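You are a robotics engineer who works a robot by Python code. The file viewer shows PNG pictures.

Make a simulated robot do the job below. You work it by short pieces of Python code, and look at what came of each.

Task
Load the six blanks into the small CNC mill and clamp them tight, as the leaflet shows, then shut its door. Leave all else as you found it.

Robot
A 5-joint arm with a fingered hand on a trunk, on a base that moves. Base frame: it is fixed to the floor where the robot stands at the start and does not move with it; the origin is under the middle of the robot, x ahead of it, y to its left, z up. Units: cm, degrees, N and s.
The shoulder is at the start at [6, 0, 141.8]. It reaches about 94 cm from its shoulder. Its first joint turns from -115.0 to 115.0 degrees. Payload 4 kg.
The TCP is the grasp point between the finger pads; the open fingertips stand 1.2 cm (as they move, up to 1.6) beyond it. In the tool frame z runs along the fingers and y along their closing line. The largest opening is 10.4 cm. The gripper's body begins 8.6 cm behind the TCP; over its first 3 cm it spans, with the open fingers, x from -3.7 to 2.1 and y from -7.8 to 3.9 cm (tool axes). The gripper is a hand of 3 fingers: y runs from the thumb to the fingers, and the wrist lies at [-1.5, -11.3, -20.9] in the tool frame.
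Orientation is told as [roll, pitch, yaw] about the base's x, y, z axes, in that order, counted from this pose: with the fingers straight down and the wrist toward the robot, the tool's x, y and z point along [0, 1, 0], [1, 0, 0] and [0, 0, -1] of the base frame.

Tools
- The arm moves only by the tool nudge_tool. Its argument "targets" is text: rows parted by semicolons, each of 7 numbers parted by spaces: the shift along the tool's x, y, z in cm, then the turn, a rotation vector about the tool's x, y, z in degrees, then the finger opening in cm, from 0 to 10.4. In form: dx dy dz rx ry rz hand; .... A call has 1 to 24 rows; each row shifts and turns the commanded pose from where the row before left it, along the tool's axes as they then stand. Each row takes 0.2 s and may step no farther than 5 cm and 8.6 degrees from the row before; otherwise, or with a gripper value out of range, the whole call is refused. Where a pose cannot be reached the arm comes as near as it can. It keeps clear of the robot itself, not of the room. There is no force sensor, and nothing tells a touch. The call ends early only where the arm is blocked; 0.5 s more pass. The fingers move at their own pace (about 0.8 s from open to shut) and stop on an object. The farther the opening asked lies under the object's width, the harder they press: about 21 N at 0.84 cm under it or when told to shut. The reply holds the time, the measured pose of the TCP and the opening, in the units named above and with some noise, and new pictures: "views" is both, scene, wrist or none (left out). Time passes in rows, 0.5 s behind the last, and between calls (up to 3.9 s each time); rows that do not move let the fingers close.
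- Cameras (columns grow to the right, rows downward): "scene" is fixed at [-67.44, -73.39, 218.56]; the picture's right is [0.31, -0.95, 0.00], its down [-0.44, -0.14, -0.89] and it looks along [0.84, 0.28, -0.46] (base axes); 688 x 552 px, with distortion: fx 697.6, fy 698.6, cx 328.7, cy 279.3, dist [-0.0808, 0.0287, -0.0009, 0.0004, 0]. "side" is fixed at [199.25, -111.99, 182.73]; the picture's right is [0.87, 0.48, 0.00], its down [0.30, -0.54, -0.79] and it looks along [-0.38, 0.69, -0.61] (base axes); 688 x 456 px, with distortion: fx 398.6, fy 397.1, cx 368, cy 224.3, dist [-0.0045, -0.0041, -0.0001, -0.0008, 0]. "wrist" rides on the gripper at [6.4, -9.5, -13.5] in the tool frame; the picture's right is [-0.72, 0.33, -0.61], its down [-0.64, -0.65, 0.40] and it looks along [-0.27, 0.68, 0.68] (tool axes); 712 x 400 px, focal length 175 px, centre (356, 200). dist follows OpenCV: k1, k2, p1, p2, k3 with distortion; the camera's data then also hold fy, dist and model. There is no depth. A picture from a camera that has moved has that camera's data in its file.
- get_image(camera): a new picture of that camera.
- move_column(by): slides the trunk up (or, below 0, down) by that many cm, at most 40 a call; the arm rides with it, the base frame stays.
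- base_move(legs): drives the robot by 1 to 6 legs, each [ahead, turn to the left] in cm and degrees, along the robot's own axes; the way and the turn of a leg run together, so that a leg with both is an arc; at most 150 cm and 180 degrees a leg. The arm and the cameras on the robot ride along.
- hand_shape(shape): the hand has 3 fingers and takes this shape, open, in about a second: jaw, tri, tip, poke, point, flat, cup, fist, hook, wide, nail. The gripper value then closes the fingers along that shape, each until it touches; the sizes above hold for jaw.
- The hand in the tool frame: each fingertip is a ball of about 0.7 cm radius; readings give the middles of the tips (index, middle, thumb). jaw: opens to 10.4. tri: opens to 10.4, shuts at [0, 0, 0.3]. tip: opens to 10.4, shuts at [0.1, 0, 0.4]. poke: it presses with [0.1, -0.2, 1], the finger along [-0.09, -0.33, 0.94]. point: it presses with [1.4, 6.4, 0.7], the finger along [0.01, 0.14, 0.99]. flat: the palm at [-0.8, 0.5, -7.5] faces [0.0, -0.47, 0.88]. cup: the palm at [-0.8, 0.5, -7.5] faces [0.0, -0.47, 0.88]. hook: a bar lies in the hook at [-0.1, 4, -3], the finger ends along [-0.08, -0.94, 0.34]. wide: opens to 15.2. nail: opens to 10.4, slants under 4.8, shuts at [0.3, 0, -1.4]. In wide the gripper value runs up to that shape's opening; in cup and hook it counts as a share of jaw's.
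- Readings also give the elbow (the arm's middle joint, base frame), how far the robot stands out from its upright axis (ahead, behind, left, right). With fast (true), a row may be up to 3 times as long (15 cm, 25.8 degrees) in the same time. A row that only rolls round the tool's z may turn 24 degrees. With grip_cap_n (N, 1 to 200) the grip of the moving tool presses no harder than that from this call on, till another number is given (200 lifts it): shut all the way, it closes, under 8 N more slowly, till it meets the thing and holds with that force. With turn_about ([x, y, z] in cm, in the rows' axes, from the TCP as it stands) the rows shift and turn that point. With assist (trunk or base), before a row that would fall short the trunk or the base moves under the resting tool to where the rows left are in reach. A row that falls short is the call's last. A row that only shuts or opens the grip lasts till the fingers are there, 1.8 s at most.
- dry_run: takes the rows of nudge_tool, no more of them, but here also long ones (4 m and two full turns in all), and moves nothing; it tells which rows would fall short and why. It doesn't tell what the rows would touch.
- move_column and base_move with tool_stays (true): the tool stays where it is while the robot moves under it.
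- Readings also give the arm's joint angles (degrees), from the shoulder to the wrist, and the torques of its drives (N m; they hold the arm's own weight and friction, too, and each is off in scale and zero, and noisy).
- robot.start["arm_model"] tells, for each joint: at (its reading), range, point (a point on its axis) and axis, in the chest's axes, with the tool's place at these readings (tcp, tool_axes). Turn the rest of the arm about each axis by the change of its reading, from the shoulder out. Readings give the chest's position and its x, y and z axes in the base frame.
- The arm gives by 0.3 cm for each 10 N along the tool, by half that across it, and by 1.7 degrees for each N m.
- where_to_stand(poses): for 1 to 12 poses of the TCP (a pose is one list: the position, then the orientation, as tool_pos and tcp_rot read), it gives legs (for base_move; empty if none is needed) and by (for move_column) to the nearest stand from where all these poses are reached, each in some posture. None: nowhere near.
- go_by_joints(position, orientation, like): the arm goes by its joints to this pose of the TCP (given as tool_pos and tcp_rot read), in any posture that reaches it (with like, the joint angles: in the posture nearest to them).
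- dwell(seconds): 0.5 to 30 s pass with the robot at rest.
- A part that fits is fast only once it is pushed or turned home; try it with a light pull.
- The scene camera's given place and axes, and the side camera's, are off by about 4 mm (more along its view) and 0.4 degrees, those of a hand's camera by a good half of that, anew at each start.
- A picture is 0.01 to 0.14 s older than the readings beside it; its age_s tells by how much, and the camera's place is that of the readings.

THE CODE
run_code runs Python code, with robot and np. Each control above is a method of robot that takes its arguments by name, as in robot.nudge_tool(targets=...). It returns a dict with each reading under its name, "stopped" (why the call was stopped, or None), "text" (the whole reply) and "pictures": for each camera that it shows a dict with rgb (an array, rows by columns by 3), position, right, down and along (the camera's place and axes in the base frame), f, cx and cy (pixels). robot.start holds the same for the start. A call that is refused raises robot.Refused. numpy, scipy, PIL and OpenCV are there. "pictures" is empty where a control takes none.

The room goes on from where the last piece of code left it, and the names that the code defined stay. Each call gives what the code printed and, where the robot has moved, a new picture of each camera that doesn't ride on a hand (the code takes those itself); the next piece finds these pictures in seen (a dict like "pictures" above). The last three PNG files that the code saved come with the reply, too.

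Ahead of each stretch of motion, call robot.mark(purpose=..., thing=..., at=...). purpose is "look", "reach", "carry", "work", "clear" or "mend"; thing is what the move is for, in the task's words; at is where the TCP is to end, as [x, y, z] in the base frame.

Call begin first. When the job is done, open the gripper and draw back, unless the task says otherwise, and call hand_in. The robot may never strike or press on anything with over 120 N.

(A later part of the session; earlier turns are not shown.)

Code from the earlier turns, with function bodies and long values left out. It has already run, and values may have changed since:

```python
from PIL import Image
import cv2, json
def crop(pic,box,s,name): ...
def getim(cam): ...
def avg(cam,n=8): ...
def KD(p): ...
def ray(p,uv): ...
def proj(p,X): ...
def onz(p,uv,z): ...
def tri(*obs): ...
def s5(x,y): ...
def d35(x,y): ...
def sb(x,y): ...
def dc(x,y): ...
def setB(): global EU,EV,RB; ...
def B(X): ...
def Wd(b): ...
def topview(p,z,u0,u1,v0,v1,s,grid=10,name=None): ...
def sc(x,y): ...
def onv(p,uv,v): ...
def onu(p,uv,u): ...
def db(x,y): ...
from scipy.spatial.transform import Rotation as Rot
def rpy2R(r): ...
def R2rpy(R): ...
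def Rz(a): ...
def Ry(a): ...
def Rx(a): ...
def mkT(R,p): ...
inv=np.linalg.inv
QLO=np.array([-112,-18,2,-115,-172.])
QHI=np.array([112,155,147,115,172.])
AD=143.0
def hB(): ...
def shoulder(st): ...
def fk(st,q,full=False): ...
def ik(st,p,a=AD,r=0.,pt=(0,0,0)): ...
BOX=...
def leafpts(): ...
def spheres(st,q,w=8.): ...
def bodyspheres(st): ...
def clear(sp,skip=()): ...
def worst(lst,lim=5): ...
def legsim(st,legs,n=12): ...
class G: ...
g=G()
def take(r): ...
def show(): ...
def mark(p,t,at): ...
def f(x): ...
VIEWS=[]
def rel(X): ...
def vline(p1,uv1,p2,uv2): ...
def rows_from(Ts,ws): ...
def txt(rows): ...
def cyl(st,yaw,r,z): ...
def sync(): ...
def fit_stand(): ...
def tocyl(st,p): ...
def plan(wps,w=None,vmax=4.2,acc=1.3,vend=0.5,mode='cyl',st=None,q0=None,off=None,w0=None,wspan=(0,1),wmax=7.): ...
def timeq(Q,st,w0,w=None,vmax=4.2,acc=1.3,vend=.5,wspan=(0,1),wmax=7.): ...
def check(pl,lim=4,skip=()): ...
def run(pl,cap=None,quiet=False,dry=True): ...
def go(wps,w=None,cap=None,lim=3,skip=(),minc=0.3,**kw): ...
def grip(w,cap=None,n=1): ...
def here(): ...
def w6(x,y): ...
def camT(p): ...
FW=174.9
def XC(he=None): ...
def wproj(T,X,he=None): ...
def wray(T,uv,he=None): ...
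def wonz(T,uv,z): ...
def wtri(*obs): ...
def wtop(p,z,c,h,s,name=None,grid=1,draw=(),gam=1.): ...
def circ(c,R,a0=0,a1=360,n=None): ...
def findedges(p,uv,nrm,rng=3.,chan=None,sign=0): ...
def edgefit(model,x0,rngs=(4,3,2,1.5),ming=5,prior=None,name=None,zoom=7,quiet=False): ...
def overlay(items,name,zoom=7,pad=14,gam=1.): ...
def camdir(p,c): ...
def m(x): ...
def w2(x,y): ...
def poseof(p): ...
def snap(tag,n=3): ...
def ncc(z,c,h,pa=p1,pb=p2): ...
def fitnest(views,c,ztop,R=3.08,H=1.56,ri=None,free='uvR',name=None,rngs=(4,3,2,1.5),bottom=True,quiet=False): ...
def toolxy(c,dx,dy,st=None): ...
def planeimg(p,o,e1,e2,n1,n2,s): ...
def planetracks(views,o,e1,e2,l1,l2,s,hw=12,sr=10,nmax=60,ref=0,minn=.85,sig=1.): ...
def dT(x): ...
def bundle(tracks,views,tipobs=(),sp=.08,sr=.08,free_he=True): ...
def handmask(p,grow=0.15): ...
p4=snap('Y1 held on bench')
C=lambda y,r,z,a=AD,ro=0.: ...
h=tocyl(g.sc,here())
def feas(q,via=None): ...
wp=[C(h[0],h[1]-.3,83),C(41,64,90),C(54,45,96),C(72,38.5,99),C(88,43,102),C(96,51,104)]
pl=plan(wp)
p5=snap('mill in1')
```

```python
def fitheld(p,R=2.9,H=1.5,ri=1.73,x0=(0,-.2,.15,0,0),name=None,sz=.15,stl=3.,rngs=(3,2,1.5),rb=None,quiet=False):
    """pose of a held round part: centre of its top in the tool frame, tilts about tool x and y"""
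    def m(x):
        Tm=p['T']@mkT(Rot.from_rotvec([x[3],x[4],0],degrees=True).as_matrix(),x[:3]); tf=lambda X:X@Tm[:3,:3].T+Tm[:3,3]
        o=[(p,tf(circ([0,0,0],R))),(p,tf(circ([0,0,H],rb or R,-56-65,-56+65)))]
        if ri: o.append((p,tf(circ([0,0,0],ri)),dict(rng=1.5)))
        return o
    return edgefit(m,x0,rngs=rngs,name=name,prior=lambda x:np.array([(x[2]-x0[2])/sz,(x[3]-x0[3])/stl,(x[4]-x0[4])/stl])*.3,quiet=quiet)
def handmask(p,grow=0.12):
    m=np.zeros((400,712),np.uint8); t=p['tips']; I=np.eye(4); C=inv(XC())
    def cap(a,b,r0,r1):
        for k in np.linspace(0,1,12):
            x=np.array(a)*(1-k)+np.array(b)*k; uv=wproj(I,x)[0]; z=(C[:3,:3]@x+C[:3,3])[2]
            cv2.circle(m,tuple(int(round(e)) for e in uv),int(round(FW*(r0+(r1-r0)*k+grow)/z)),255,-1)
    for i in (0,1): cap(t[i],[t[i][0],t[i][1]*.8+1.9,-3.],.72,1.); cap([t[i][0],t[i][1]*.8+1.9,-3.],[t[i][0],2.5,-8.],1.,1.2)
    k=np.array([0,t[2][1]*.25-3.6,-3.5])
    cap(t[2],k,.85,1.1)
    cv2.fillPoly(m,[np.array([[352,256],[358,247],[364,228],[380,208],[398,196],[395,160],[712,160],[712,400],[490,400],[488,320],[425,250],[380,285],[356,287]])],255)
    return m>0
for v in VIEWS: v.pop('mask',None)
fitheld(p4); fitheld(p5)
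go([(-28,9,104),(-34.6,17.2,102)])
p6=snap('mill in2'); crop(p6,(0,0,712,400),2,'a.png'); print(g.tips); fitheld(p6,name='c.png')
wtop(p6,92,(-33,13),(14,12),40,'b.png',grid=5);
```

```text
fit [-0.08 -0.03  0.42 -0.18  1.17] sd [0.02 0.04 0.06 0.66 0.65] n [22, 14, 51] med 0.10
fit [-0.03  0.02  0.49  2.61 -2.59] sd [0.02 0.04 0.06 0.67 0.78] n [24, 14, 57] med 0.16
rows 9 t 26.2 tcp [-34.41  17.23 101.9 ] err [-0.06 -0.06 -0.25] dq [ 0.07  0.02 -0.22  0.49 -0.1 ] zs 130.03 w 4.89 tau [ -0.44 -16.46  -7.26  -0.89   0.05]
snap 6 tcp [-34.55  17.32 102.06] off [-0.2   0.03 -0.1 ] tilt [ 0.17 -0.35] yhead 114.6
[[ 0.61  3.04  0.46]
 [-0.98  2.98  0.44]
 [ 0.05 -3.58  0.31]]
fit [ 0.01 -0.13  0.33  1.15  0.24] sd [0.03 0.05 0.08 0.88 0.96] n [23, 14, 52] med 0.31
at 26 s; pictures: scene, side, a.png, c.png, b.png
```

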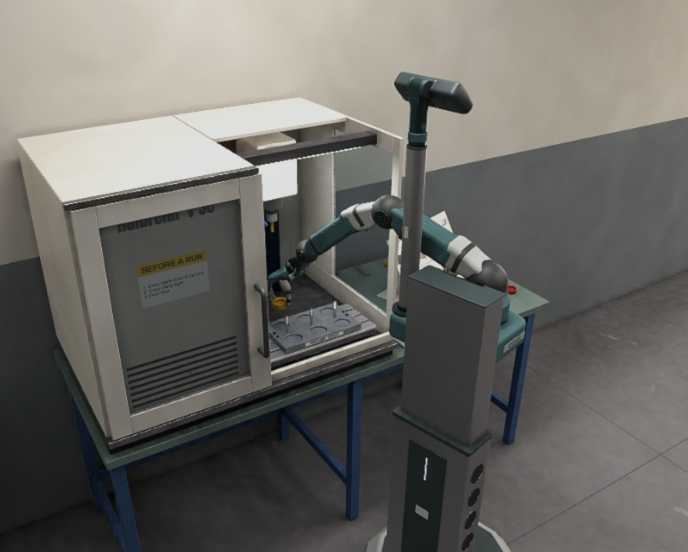

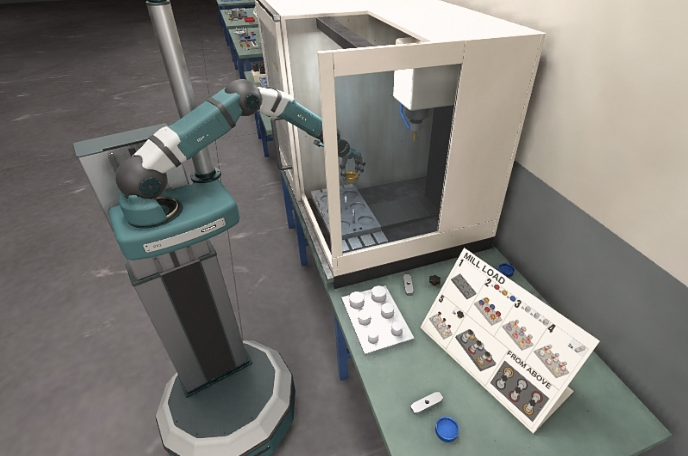

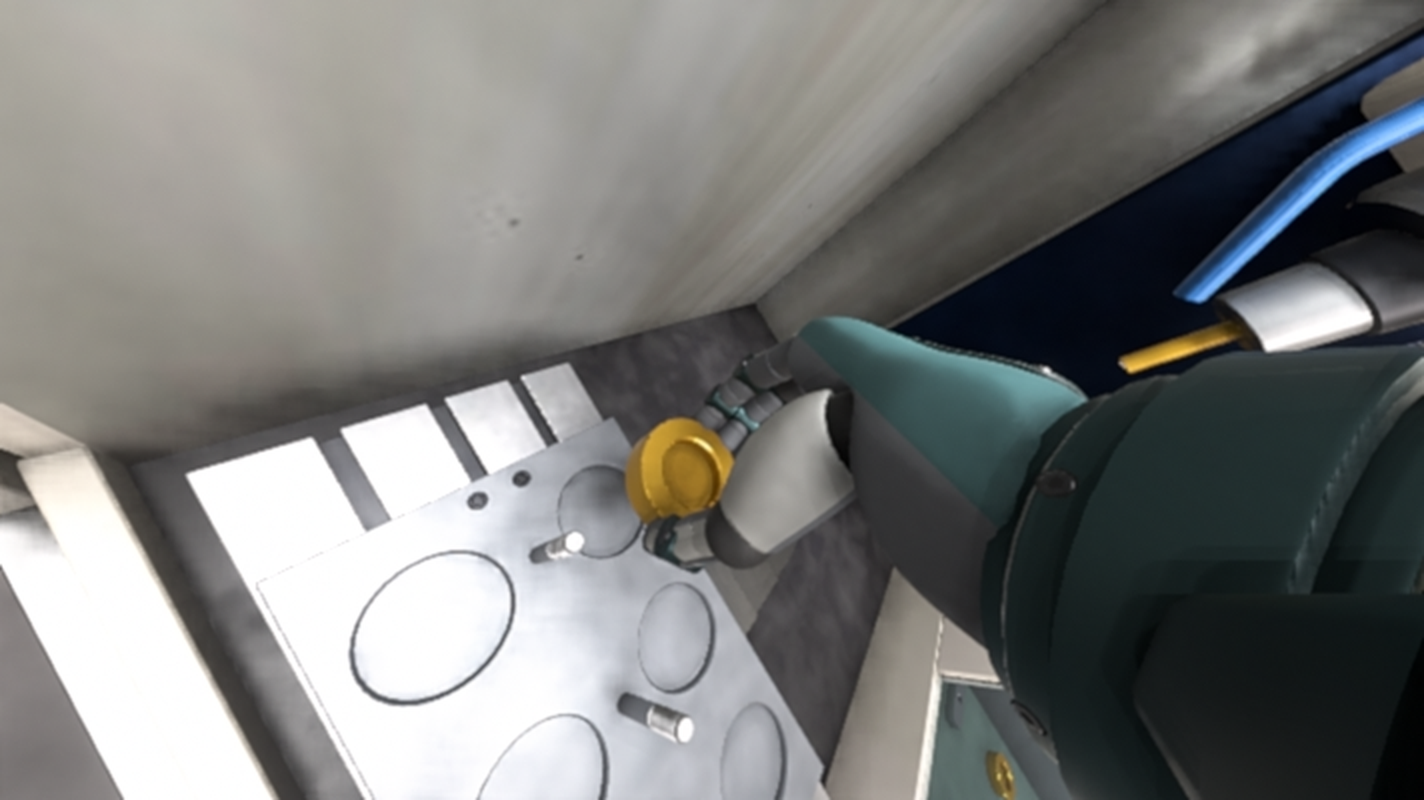

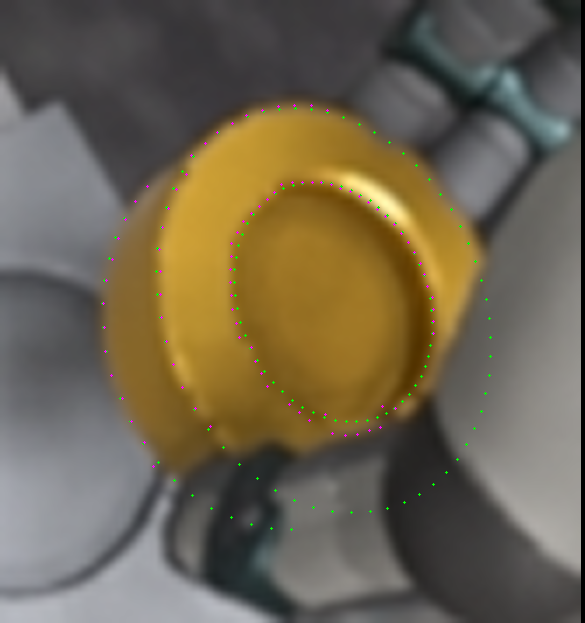

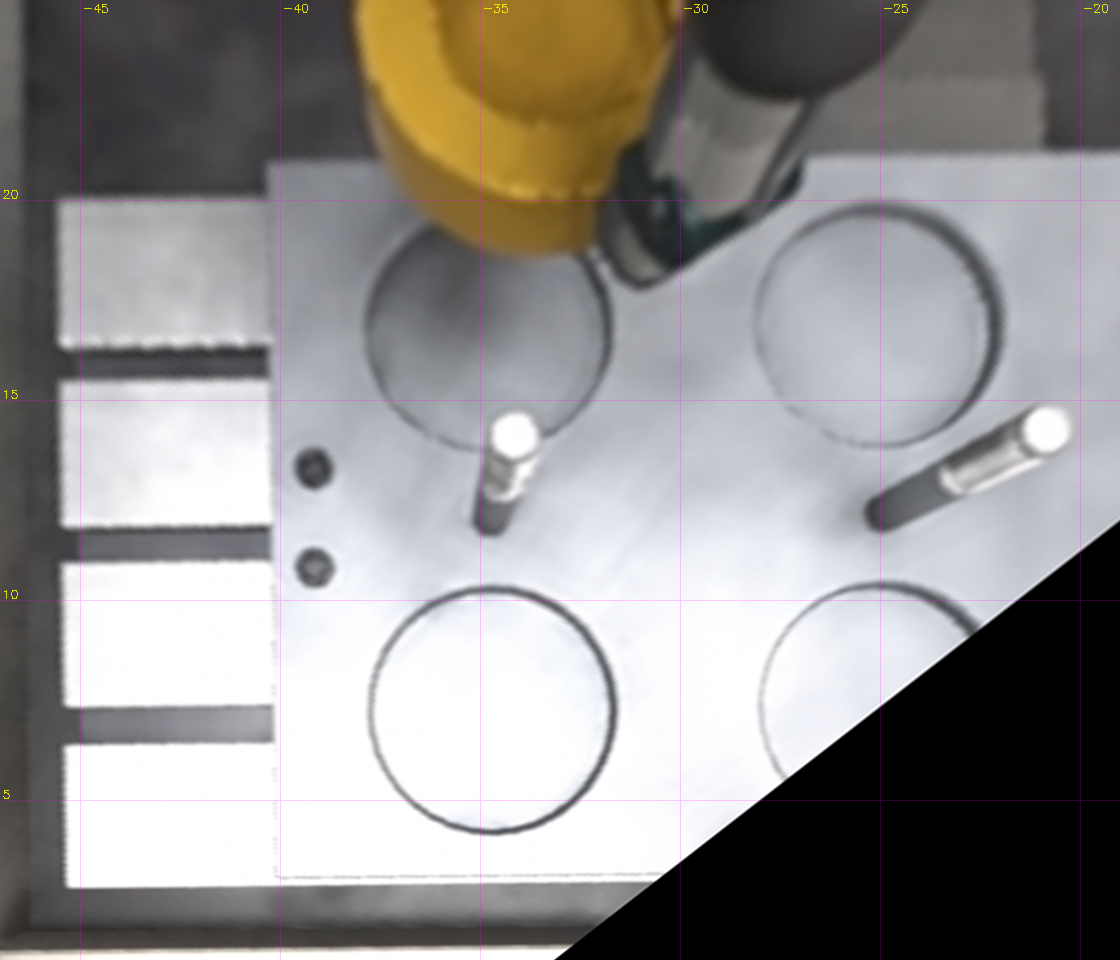

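```python
gray=lambda im:im.mean(2)
FX=dict(u=-25.1,v=12.15,z=92.2,psi=.6,su=9.6,sv=4.75,R=3.05,hs=6.2)
def fpos(i,j,F=None):
    F=F or FX; d=Rz(F['psi'])@[i*F['su'],j*F['sv'],0]; return d+[F['u'],F['v'],F['z']]
def colmask(p):
    hsv=cv2.cvtColor(p['rgb'],cv2.COLOR_RGB2HSV); return cv2.dilate(((hsv[...,1]>90)&(hsv[...,2]>40)).astype(np.uint8),np.ones((5,5)))>0
def fitfix(views,pockets,free,F=None,name=None,rngs=(3,2,1.5),studs=(),quiet=False):
    F=dict(F or FX); ex=[colmask(v) for v in views]
    def m(x):
        F.update(zip(free,x)); o=[]
        for v,e in zip(views,ex):
            for (i,j) in pockets: o.append((v,circ(fpos(i,j,F),F['R']),dict(chan=gray,sign=1,excl=e,ming=8)))
            for i in studs: o.append((v,circ(fpos(i,0,F)+[0,0,F['hs']],.4,n=16),dict(chan=gray,sign=-1,excl=e,ming=8)))
        return o
    x=edgefit(m,[F[k] for k in free],rngs=rngs,name=name,zoom=5,quiet=quiet); F.update(zip(free,map(float,x))); return F
F=fitfix([p5,p6],[(-1,1),(-1,-1),(0,1),(0,-1)],['u','v','z','psi','su','sv','R'],name='a.png')
print(F)
crop(p5,(270,125,370,205),10,'b.png'); crop(p6,(225,215,365,385),7,'c.png')
```

```text
fit [-25.08  12.08  92.14   0.59   9.68   4.73   3.1 ] sd [0.01 0.01 0.02 0.04 0.01 0.01 0.  ] n [43, 60, 21, 31, 40, 60, 57, 28] med 0.15
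{'u': -25.07595159831568, 'v': 12.081910433296727, 'z': 92.13681309144064, 'psi': 0.5942928757637597, 'su': 9.680565115796693, 'sv': 4.731900124388839, 'R': 3.1014605549122414, 'hs': 6.2}
at 26 s; pictures: a.png, b.png, c.png
```

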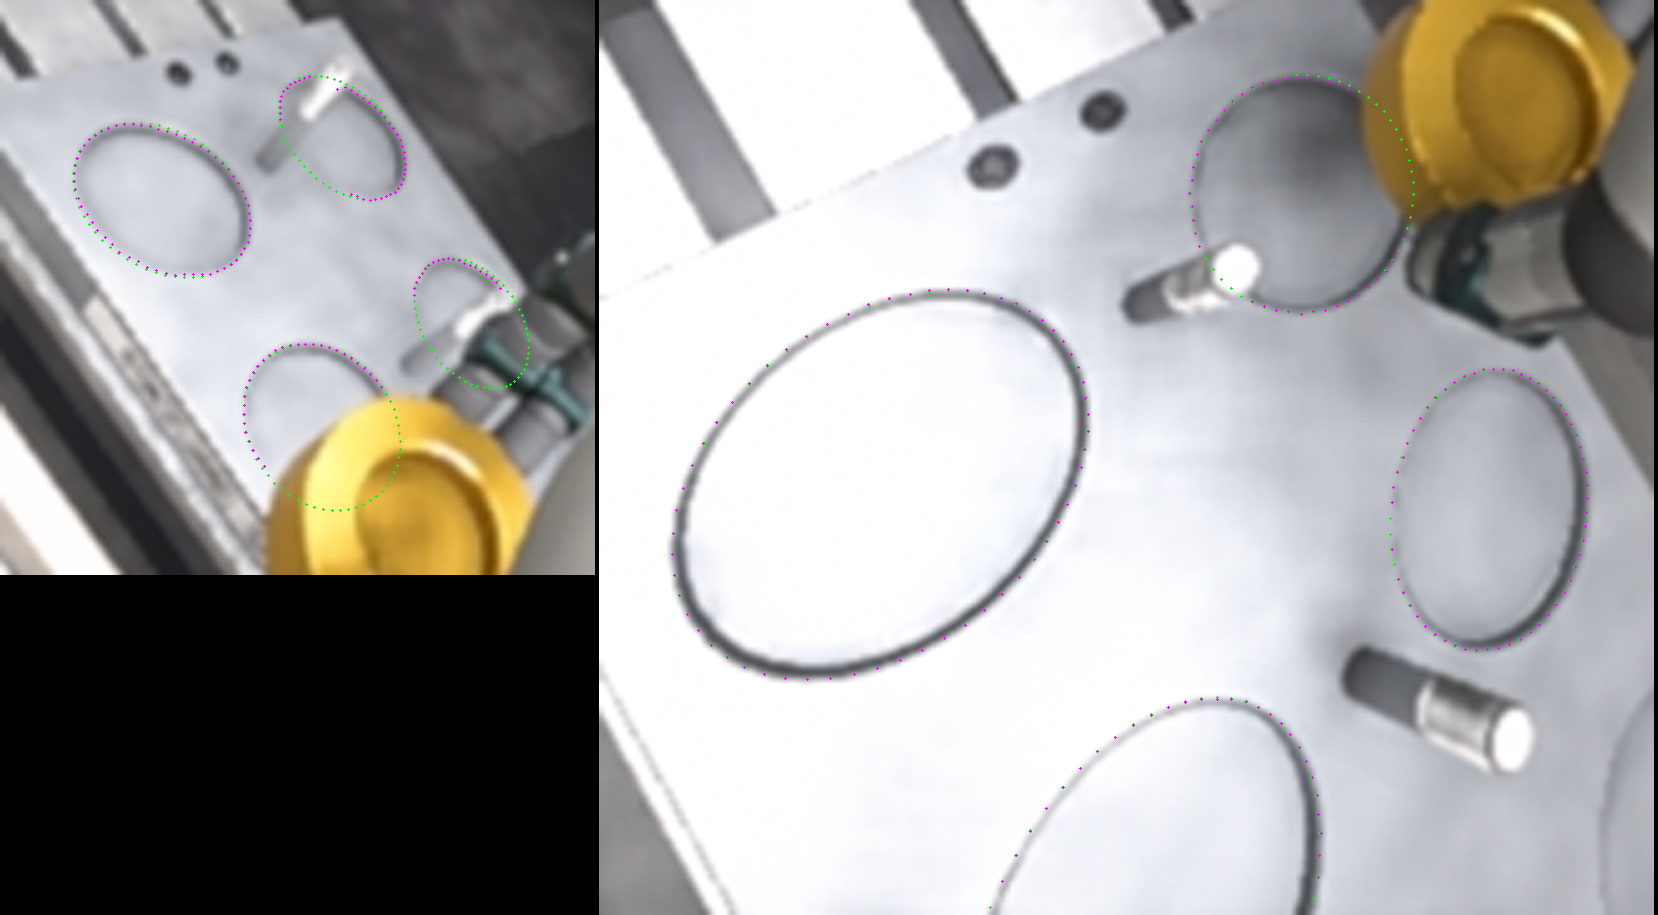

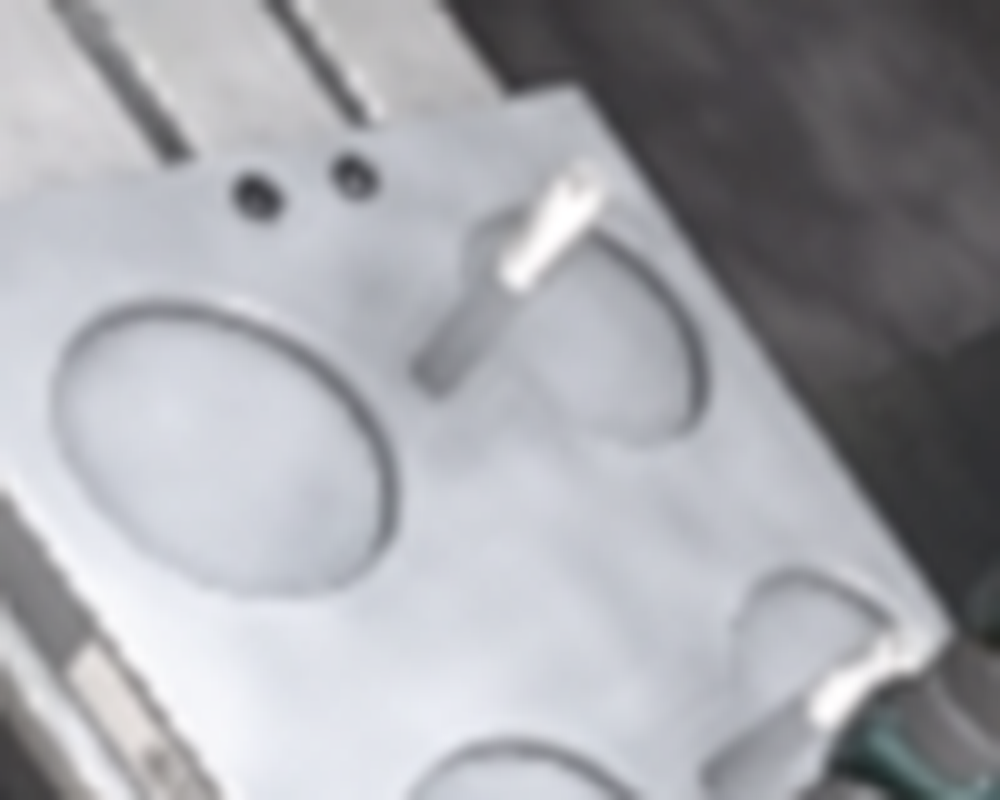

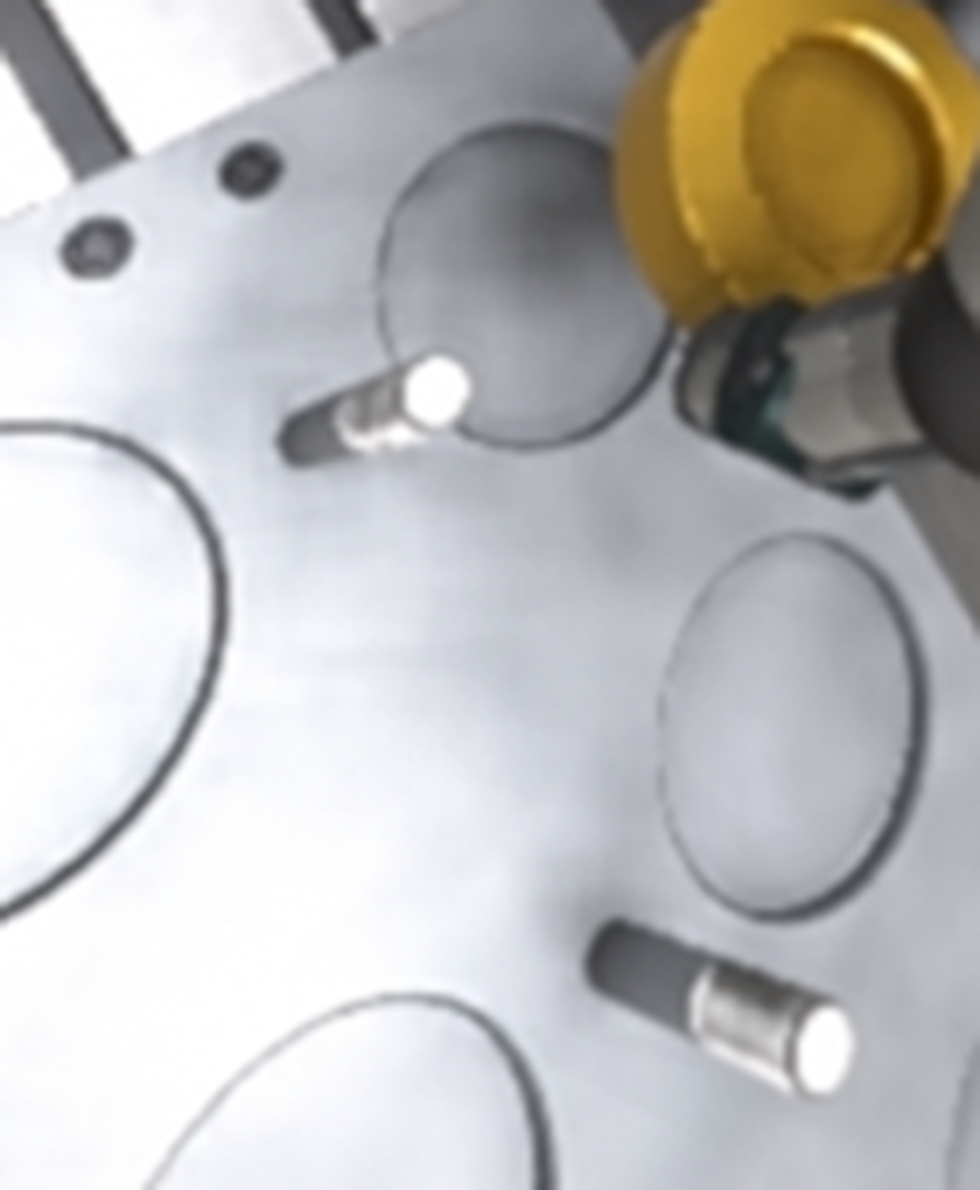

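```python
FX=F
def toolplane(p,x,name,s=60,y0=-9,y1=8,z0=-11,z1=3):
    Y,Z=np.meshgrid(np.arange(y0,y1,1/s),np.arange(z0,z1,1/s)); uv=wproj(np.eye(4),np.c_[np.full(Y.size,x),Y.ravel(),Z.ravel()]).astype(np.float32)
    im=cv2.remap(p['rgb'],uv[:,0].reshape(Y.shape),uv[:,1].reshape(Y.shape),cv2.INTER_CUBIC); im=(255*(im/255.)**.7).astype(np.uint8); ov=im.copy()
    for y in range(y0,y1): cv2.line(ov,((y-y0)*s,0),((y-y0)*s,2000),(255,0,255),1); cv2.putText(im,str(y),((y-y0)*s+2,12),0,.45,(255,255,0),1)
    for z in range(z0,z1): cv2.line(ov,(0,(z-z0)*s),(2000,(z-z0)*s),(255,0,255),1); cv2.putText(im,str(z),(2,(z-z0)*s-2),0,.45,(255,255,0),1)
    Image.fromarray(cv2.addWeighted(ov,.25,im,.75,0)).save(name)
toolplane(p4,0.,'a.png')
for i,uv in ((-1,(225+437/7-.43,215+390/7-.43)),(0,(225+822/7-.43,215+1050/7-.43))):
    o,d=wray(p6['T'],uv); d=d[0]; s_=fpos(i,0); t=((s_-o)[:2]@d[:2])/(d[:2]@d[:2]); print(o+t*d-s_)
S2=avg('scene',6); crop(S2,(255,255,325,325),14,'b.png')
D2=avg('side',6); crop(D2,(315,115,385,215),10,'c.png')
```

```text
[-0.01  0.    6.33]
[ 0.   -0.01  6.26]
at 26 s; pictures: a.png, b.png, c.png
```

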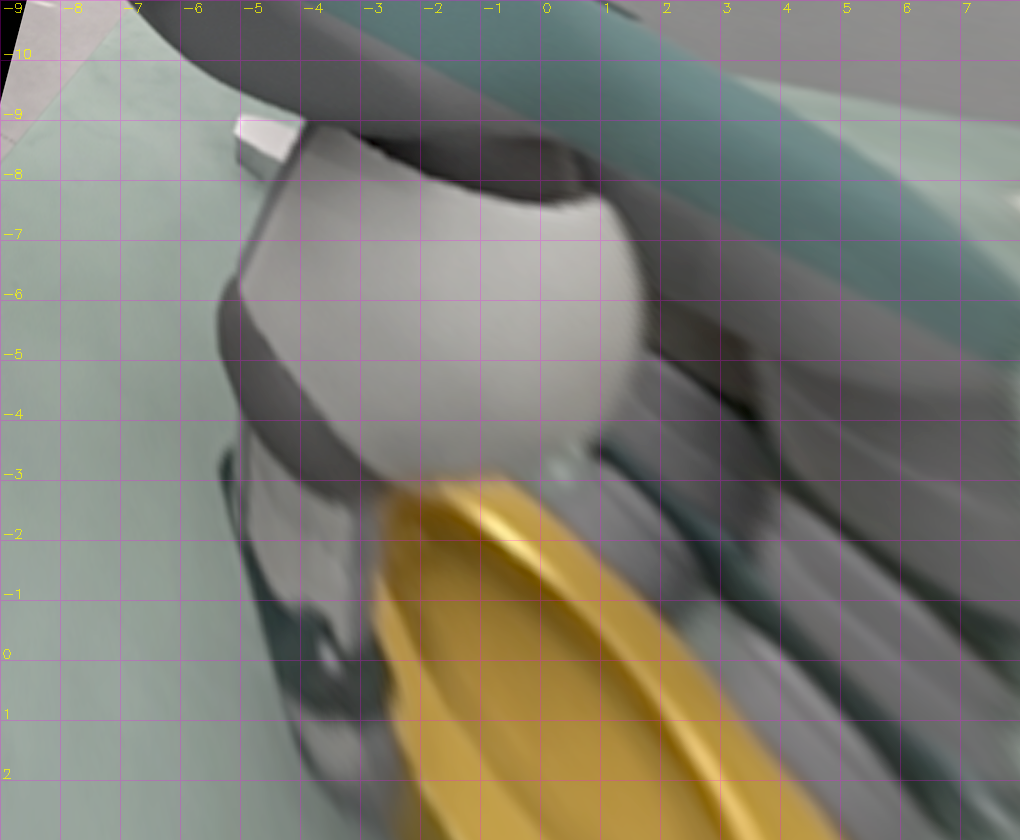

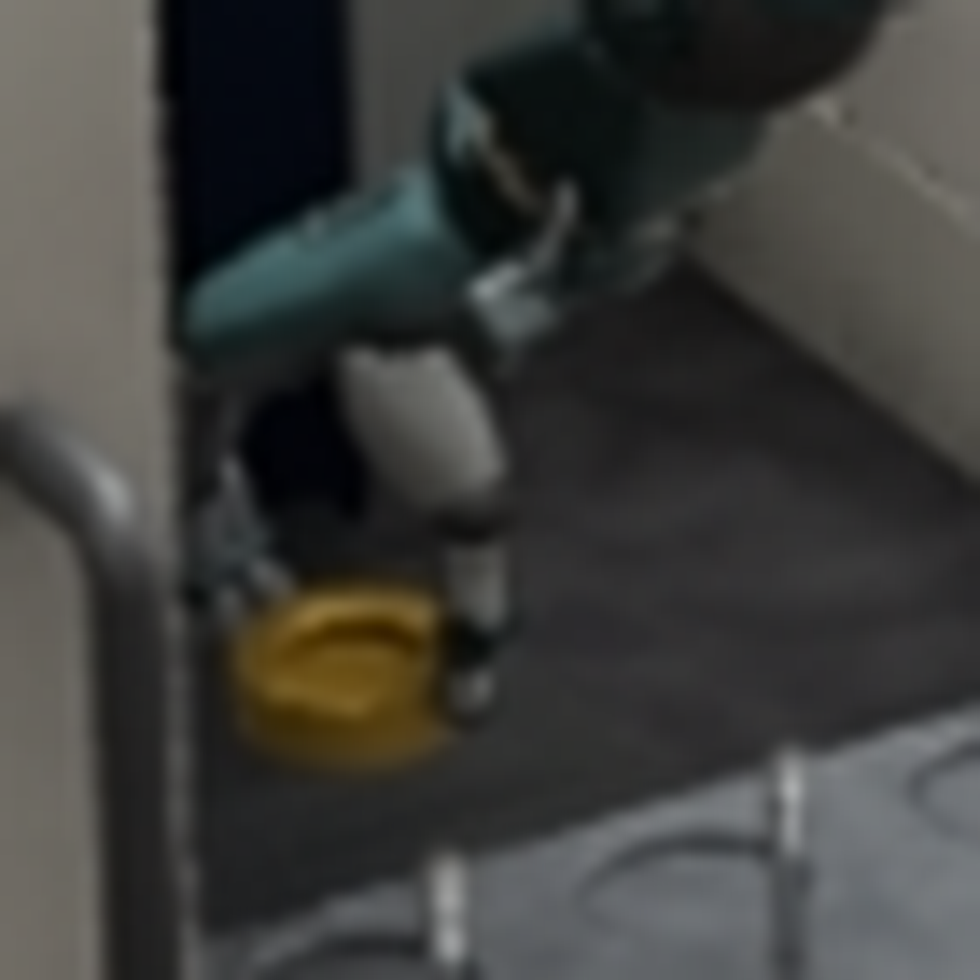

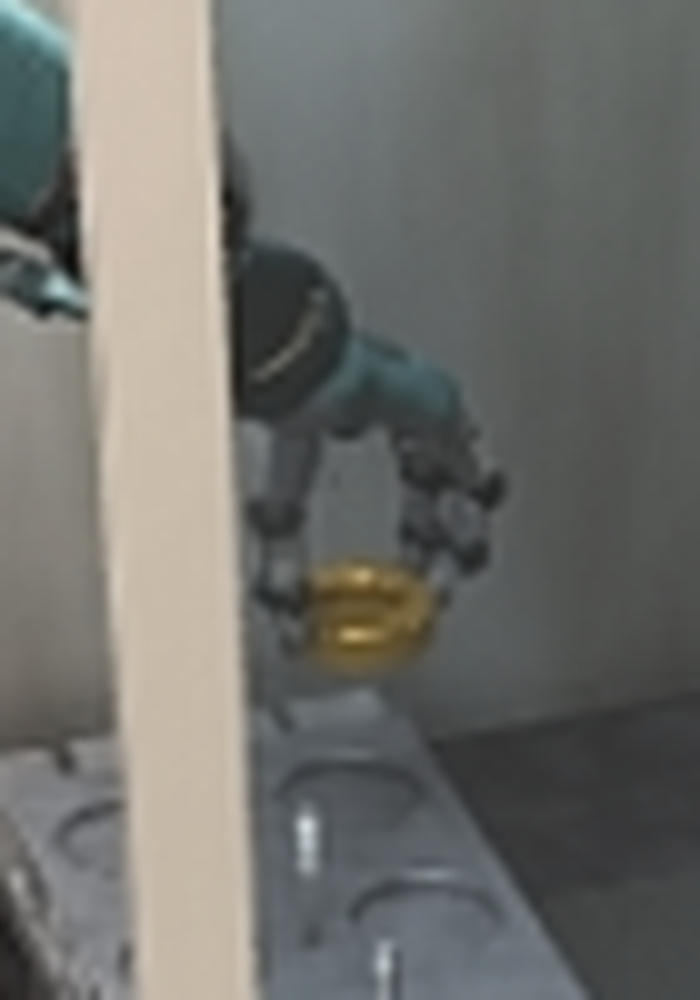

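```python
FX['hs']=6.3
held=np.array([.08,-.25,.15])
def tcp_for(target,held,a=AD,ro=0.):
    q=ik(g.sc,target,a,ro,pt=held); return fk(g.sc,q)[:3,3]
g.off=np.array([-.15,.0,-.13])
tg=fpos(-1,1); t=tcp_for(tg+[0,0,1.5+1.0],held); print(t)
go([(t[0]+.1,t[1]+.1,99),t],skip=('plate',),vmax=1.6)
p7=snap('Y1 over pocket'); print(g.tips)
F=fitfix([p7],[(-1,1),(-1,-1),(0,1),(0,-1)],['u','v','z','psi'],name='a.png')
hx=fitheld(p7,R=2.86,H=1.48,ri=1.7,sz=.05)
print('nest bottom - pocket',(p7['T']@[*(hx[:3]+[0,0,1.48]),1])[:3]-fpos(-1,1,F))
crop(p7,(280,170,400,300),8,'b.png')
```

```text
[-34.84  16.97  94.79]
rows 6 t 27.7 tcp [-34.59  16.96  94.84] err [ 0.1  -0.01 -0.08] dq [ 0.12 -0.05 -0.06  0.41  0.1 ] zs 130.03 w 4.89 tau [ -0.64 -17.01  -6.9   -0.91   0.04]
snap 7 tcp [-34.89  17.04  94.82] off [-0.2   0.06 -0.1 ] tilt [ 0.09 -0.34] yhead 114.7
[[ 0.61  3.04  0.46]
 [-0.98  2.98  0.44]
 [ 0.05 -3.58  0.31]]
fit [-25.14  12.1   92.27   0.59] sd [0.01 0.01 0.01 0.04] n [19, 60, 47, 16] med 0.13
fit [ 0.08 -0.26  0.14  1.26 -0.02] sd [0.02 0.04 0.05 0.72 0.77] n [23, 13, 52] med 0.24
nest bottom - pocket [0.01 0.03 0.92]
at 28 s; pictures: scene, side, a.png, b.png
```

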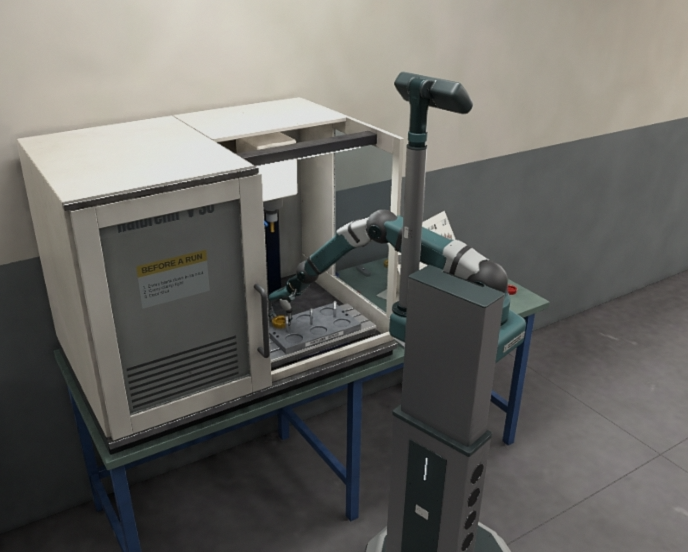

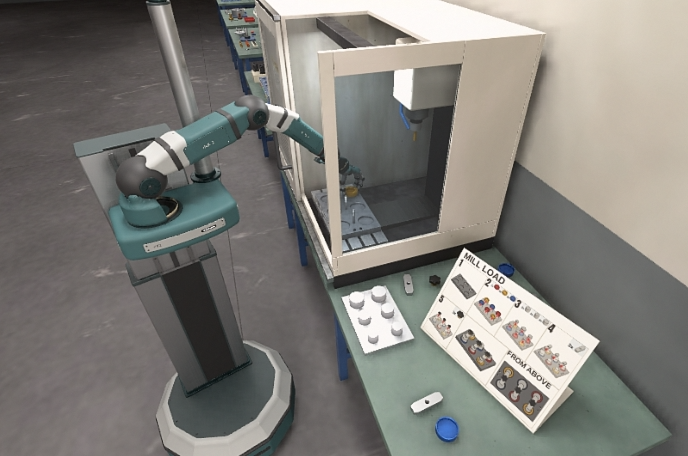

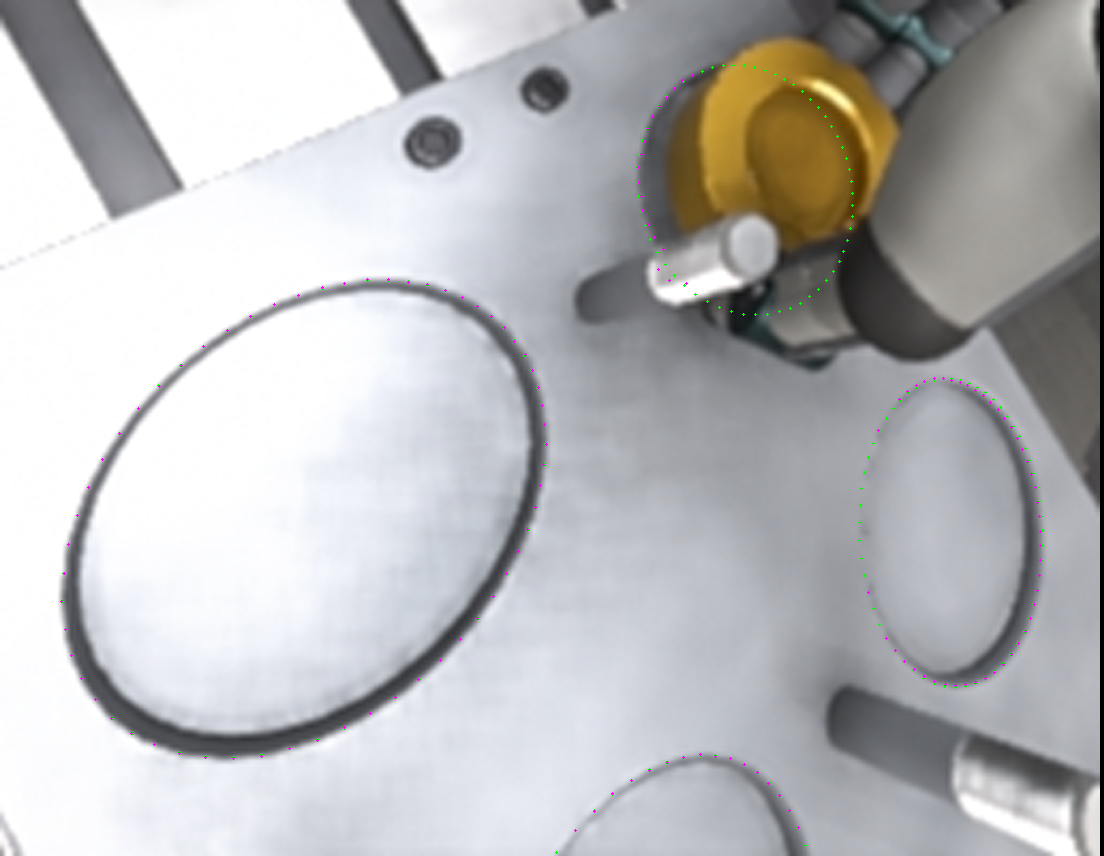

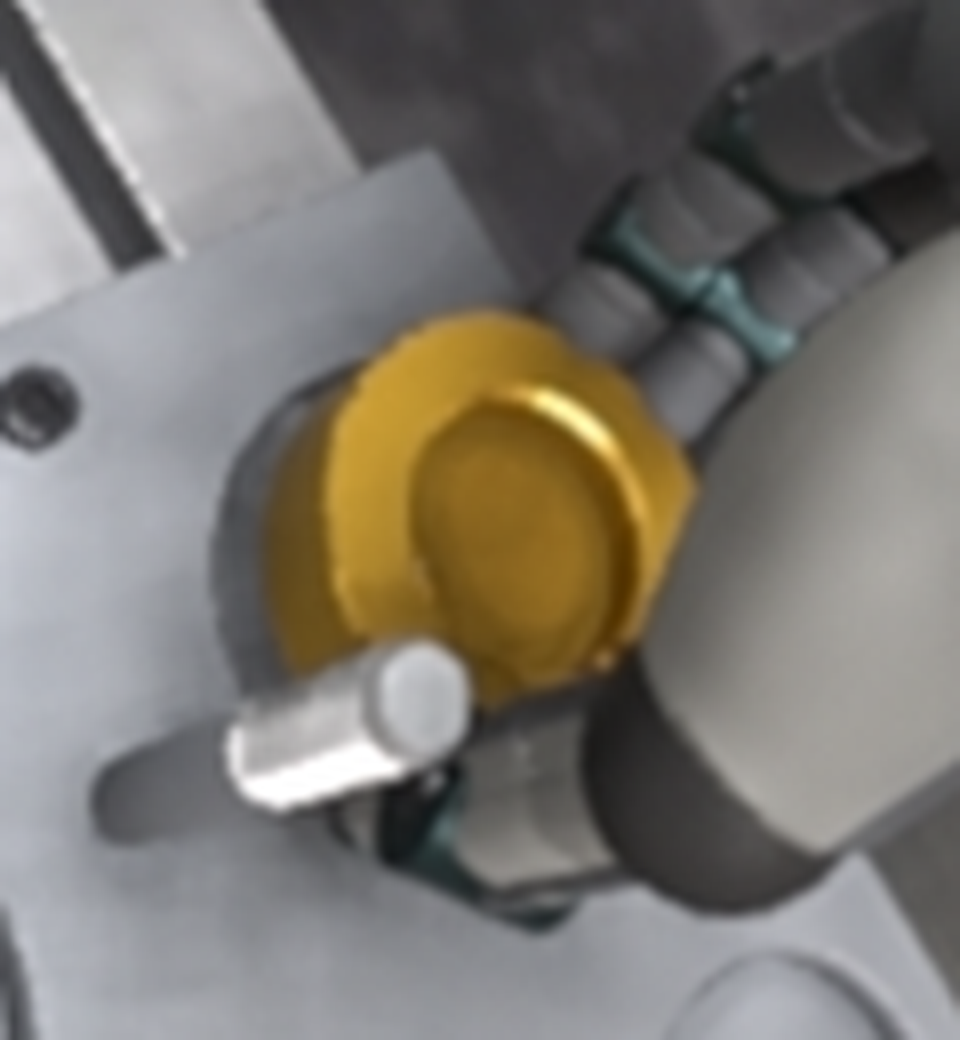

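```python
def rel_go(d,**kw):
    kw.setdefault('skip',('plate','bench')); go([(*(here()+d),g.qc[1:4].sum(),g.qc[4])],mode='lin',**kw)
rel_go([-.01,-.03,-1.4],vmax=.6)
p8=snap('Y1 in pocket'); print(g.tips)
F=fitfix([p8],[(-1,1),(-1,-1),(0,1),(0,-1)],['u','v','z','psi'])
hx=fitheld(p8,R=2.86,H=1.1,ri=1.7,sz=.05)
print('nest bottom - pocket',(p8['T']@[*(hx[:3]+[0,0,1.48]),1])[:3]-fpos(-1,1,F))
crop(p8,(280,170,400,300),8,'b.png')
```

```text
rows 3 t 28.8 tcp [-34.79  16.84  93.87] err [-0.09 -0.1   0.35] dq [ 0.14 -0.3   0.    0.3   0.2 ] zs 130.09 w 4.99 tau [ -0.18 -13.09  -5.18  -0.43  -0.05]
snap 8 tcp [-34.88  16.96  93.73] off [-0.18  0.02  0.21] tilt [-0.04 -0.01] yhead 114.7
[[ 0.64  2.8   0.42]
 [-1.01  2.82  0.3 ]
 [-0.04 -3.82  0.33]]
fit [-25.03  12.    92.17   0.65] sd [0.01 0.01 0.01 0.04] n [14, 60, 42, 13] med 0.12
fit [ 0.12 -0.44 -0.1  -1.94 -3.59] sd [0.04 0.08 0.12 1.21 1.4 ] n [23, 14, 47] med 0.44
nest bottom - pocket [-0.04 -0.12  0.18]
at 29 s; pictures: scene, side, b.png
```

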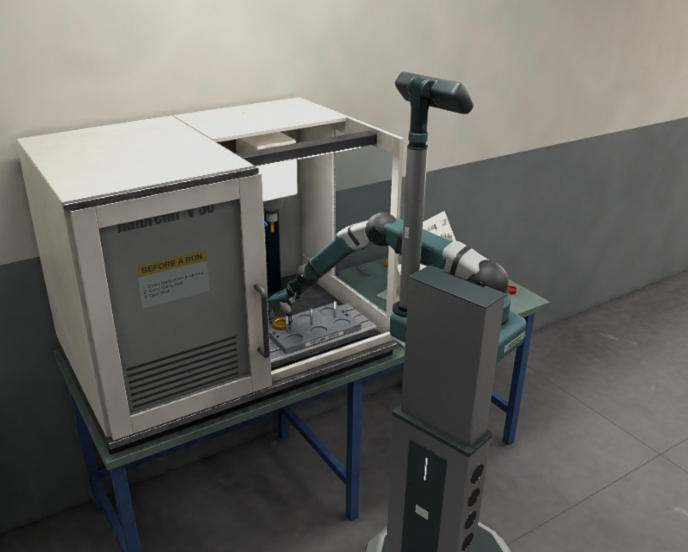

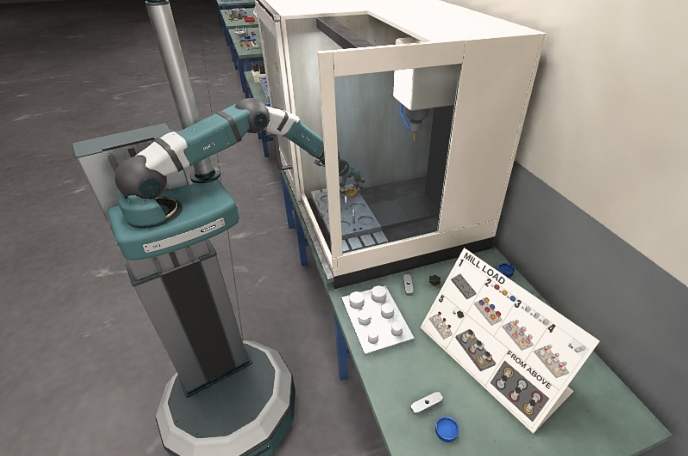

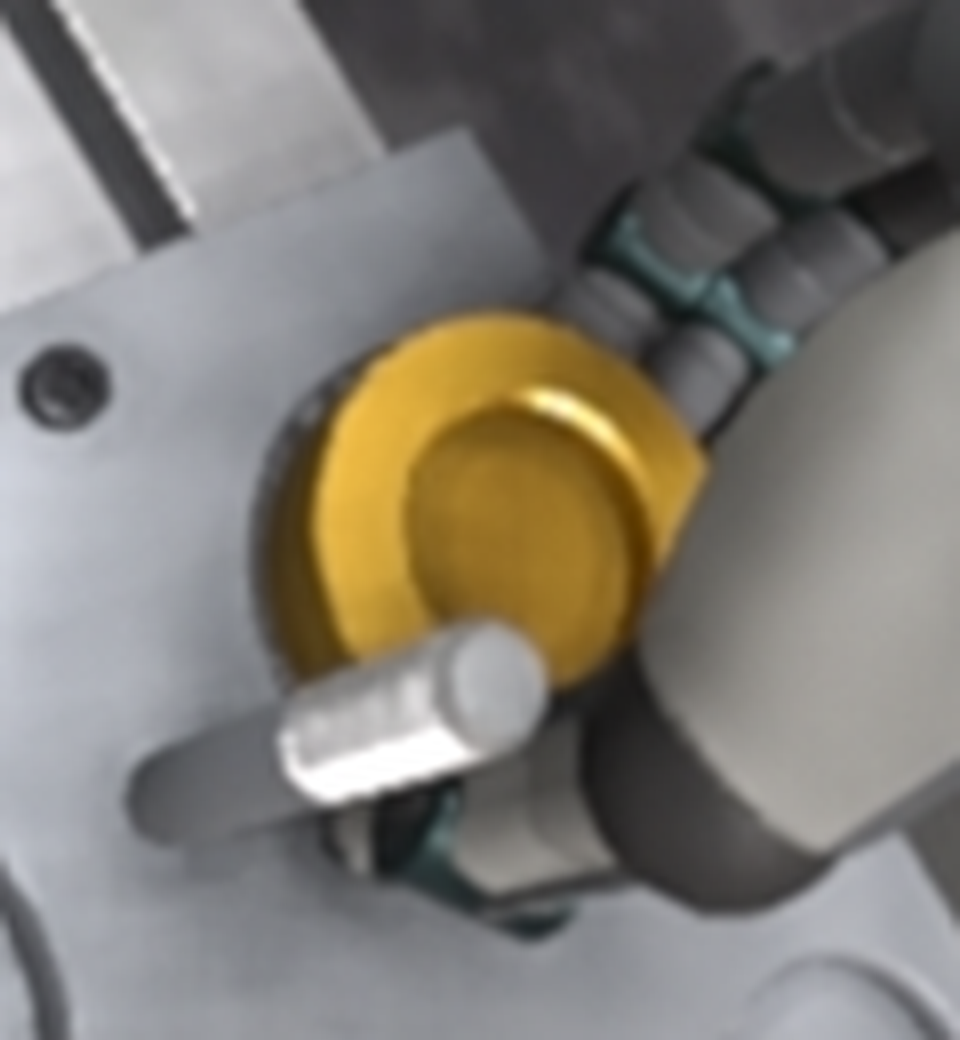

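```python
def report(p,hx,F,ij,H=1.48):
    Tm=p['T']@mkT(Rot.from_rotvec([hx[3],hx[4],0],degrees=True).as_matrix(),hx[:3]); c=fpos(*ij,F)
    print('top-c',Tm[:3,3]-c,'bottom-c',(Tm@[0,0,H,1])[:3]-c,'up axis lean (u,v) deg',-Tm[:2,2]*57.3)
hx=fitheld(p8,R=2.86,H=1.48,ri=1.7,sz=.3,stl=8,x0=(.1,-.4,-.05,0,0),name='a.png'); report(p8,hx,F,(-1,1))
hx7=fitheld(p7,R=2.86,H=1.48,ri=1.7,sz=.3,stl=8,name='b.png'); report(p7,hx7,F,(-1,1))
S2=avg('scene',8); crop(S2,(262,295,312,340),20,'c.png')
```

```text
fit [ 0.12 -0.45 -0.15 -0.84 -4.6 ] sd [0.04 0.07 0.11 1.21 1.07] n [23, 14, 47] med 0.34
top-c [-0.04 -0.12  1.71] bottom-c [ 0.06 -0.05  0.23] up axis lean (u,v) deg [-3.78 -2.67]
fit [ 0.09 -0.27  0.12  1.37  0.03] sd [0.03 0.05 0.08 0.81 0.79] n [23, 13, 52] med 0.23
top-c [-0.1   0.12  2.53] bottom-c [-0.08  0.08  1.05] up axis lean (u,v) deg [-0.63  1.6 ]
at 29 s; pictures: a.png, b.png, c.png
```

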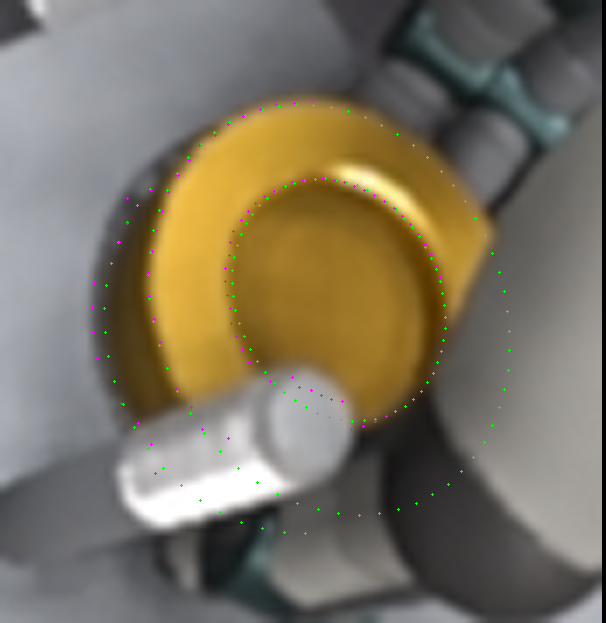

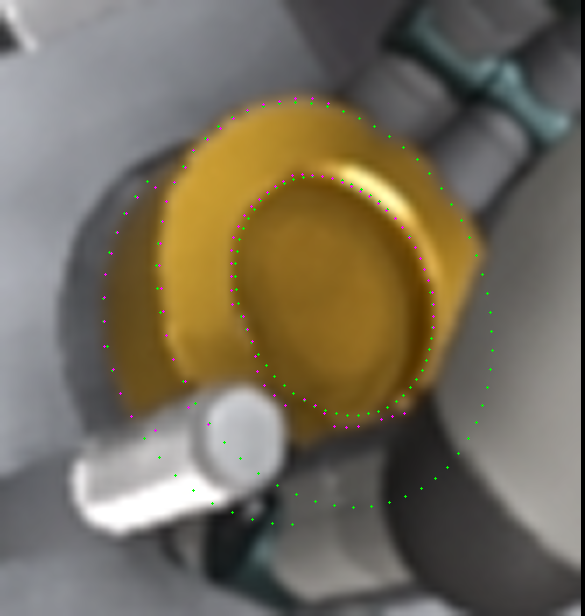

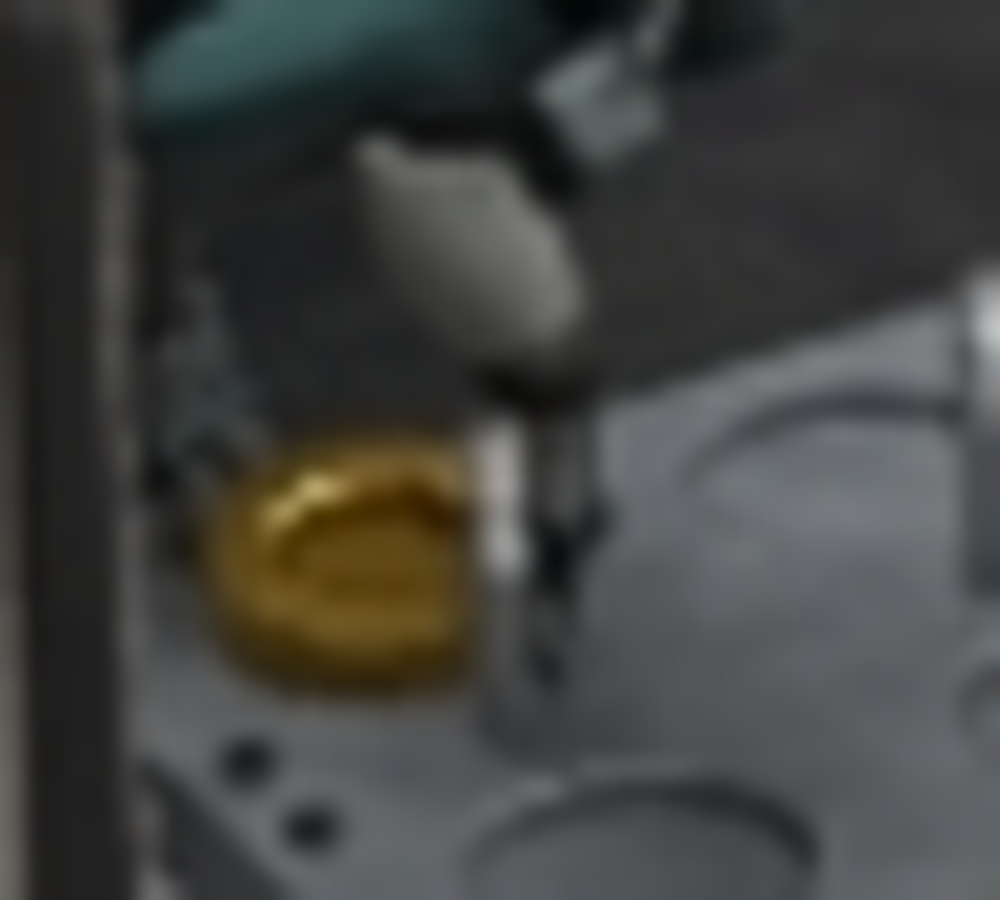

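```python
Tq=fk(g.sc,g.qc)
rel_go(Tq[:3,:3]@[.22,-.05,0],vmax=.2)
p9=snap('Y1 in pocket 2'); print(g.tips)
F=fitfix([p9],[(-1,1),(-1,-1),(0,1),(0,-1)],['u','v','z','psi'])
hx=fitheld(p9,R=2.9,H=1.5,ri=1.73,sz=.3,stl=8,x0=(.1,-.3,.1,0,0),name='a.png'); report(p9,hx,F,(-1,1))
crop(p9,(280,170,400,300),8,'b.png')
```

```text
rows 2 t 29.4 tcp [-34.73  16.89  93.84] err [0.15 0.09 0.32] dq [ 0.11 -0.43  0.34 -0.11 -0.2 ] zs 130.08 w 4.99 tau [ -1.71 -13.15  -4.18  -0.32   0.06]
snap 9 tcp [-34.9   16.92  93.88] off [-0.02  0.11  0.36] tilt [-0.05  0.22] yhead 115.0
[[ 0.53  3.01  0.4 ]
 [-1.04  2.87  0.45]
 [ 0.01 -3.7   0.35]]
fit [-25.    12.05  92.33   0.58] sd [0.01 0.01 0.01 0.04] n [7, 60, 41, 14] med 0.13
fit [-0.01 -0.19  0.35 -2.54  4.34] sd [0.03 0.06 0.08 0.98 0.69] n [22, 14, 50] med 0.25
top-c [-0.08  0.07  1.2 ] bottom-c [-0.21  0.09 -0.28] up axis lean (u,v) deg [ 5.05 -0.68]
at 29 s; pictures: scene, side, a.png, b.png
```

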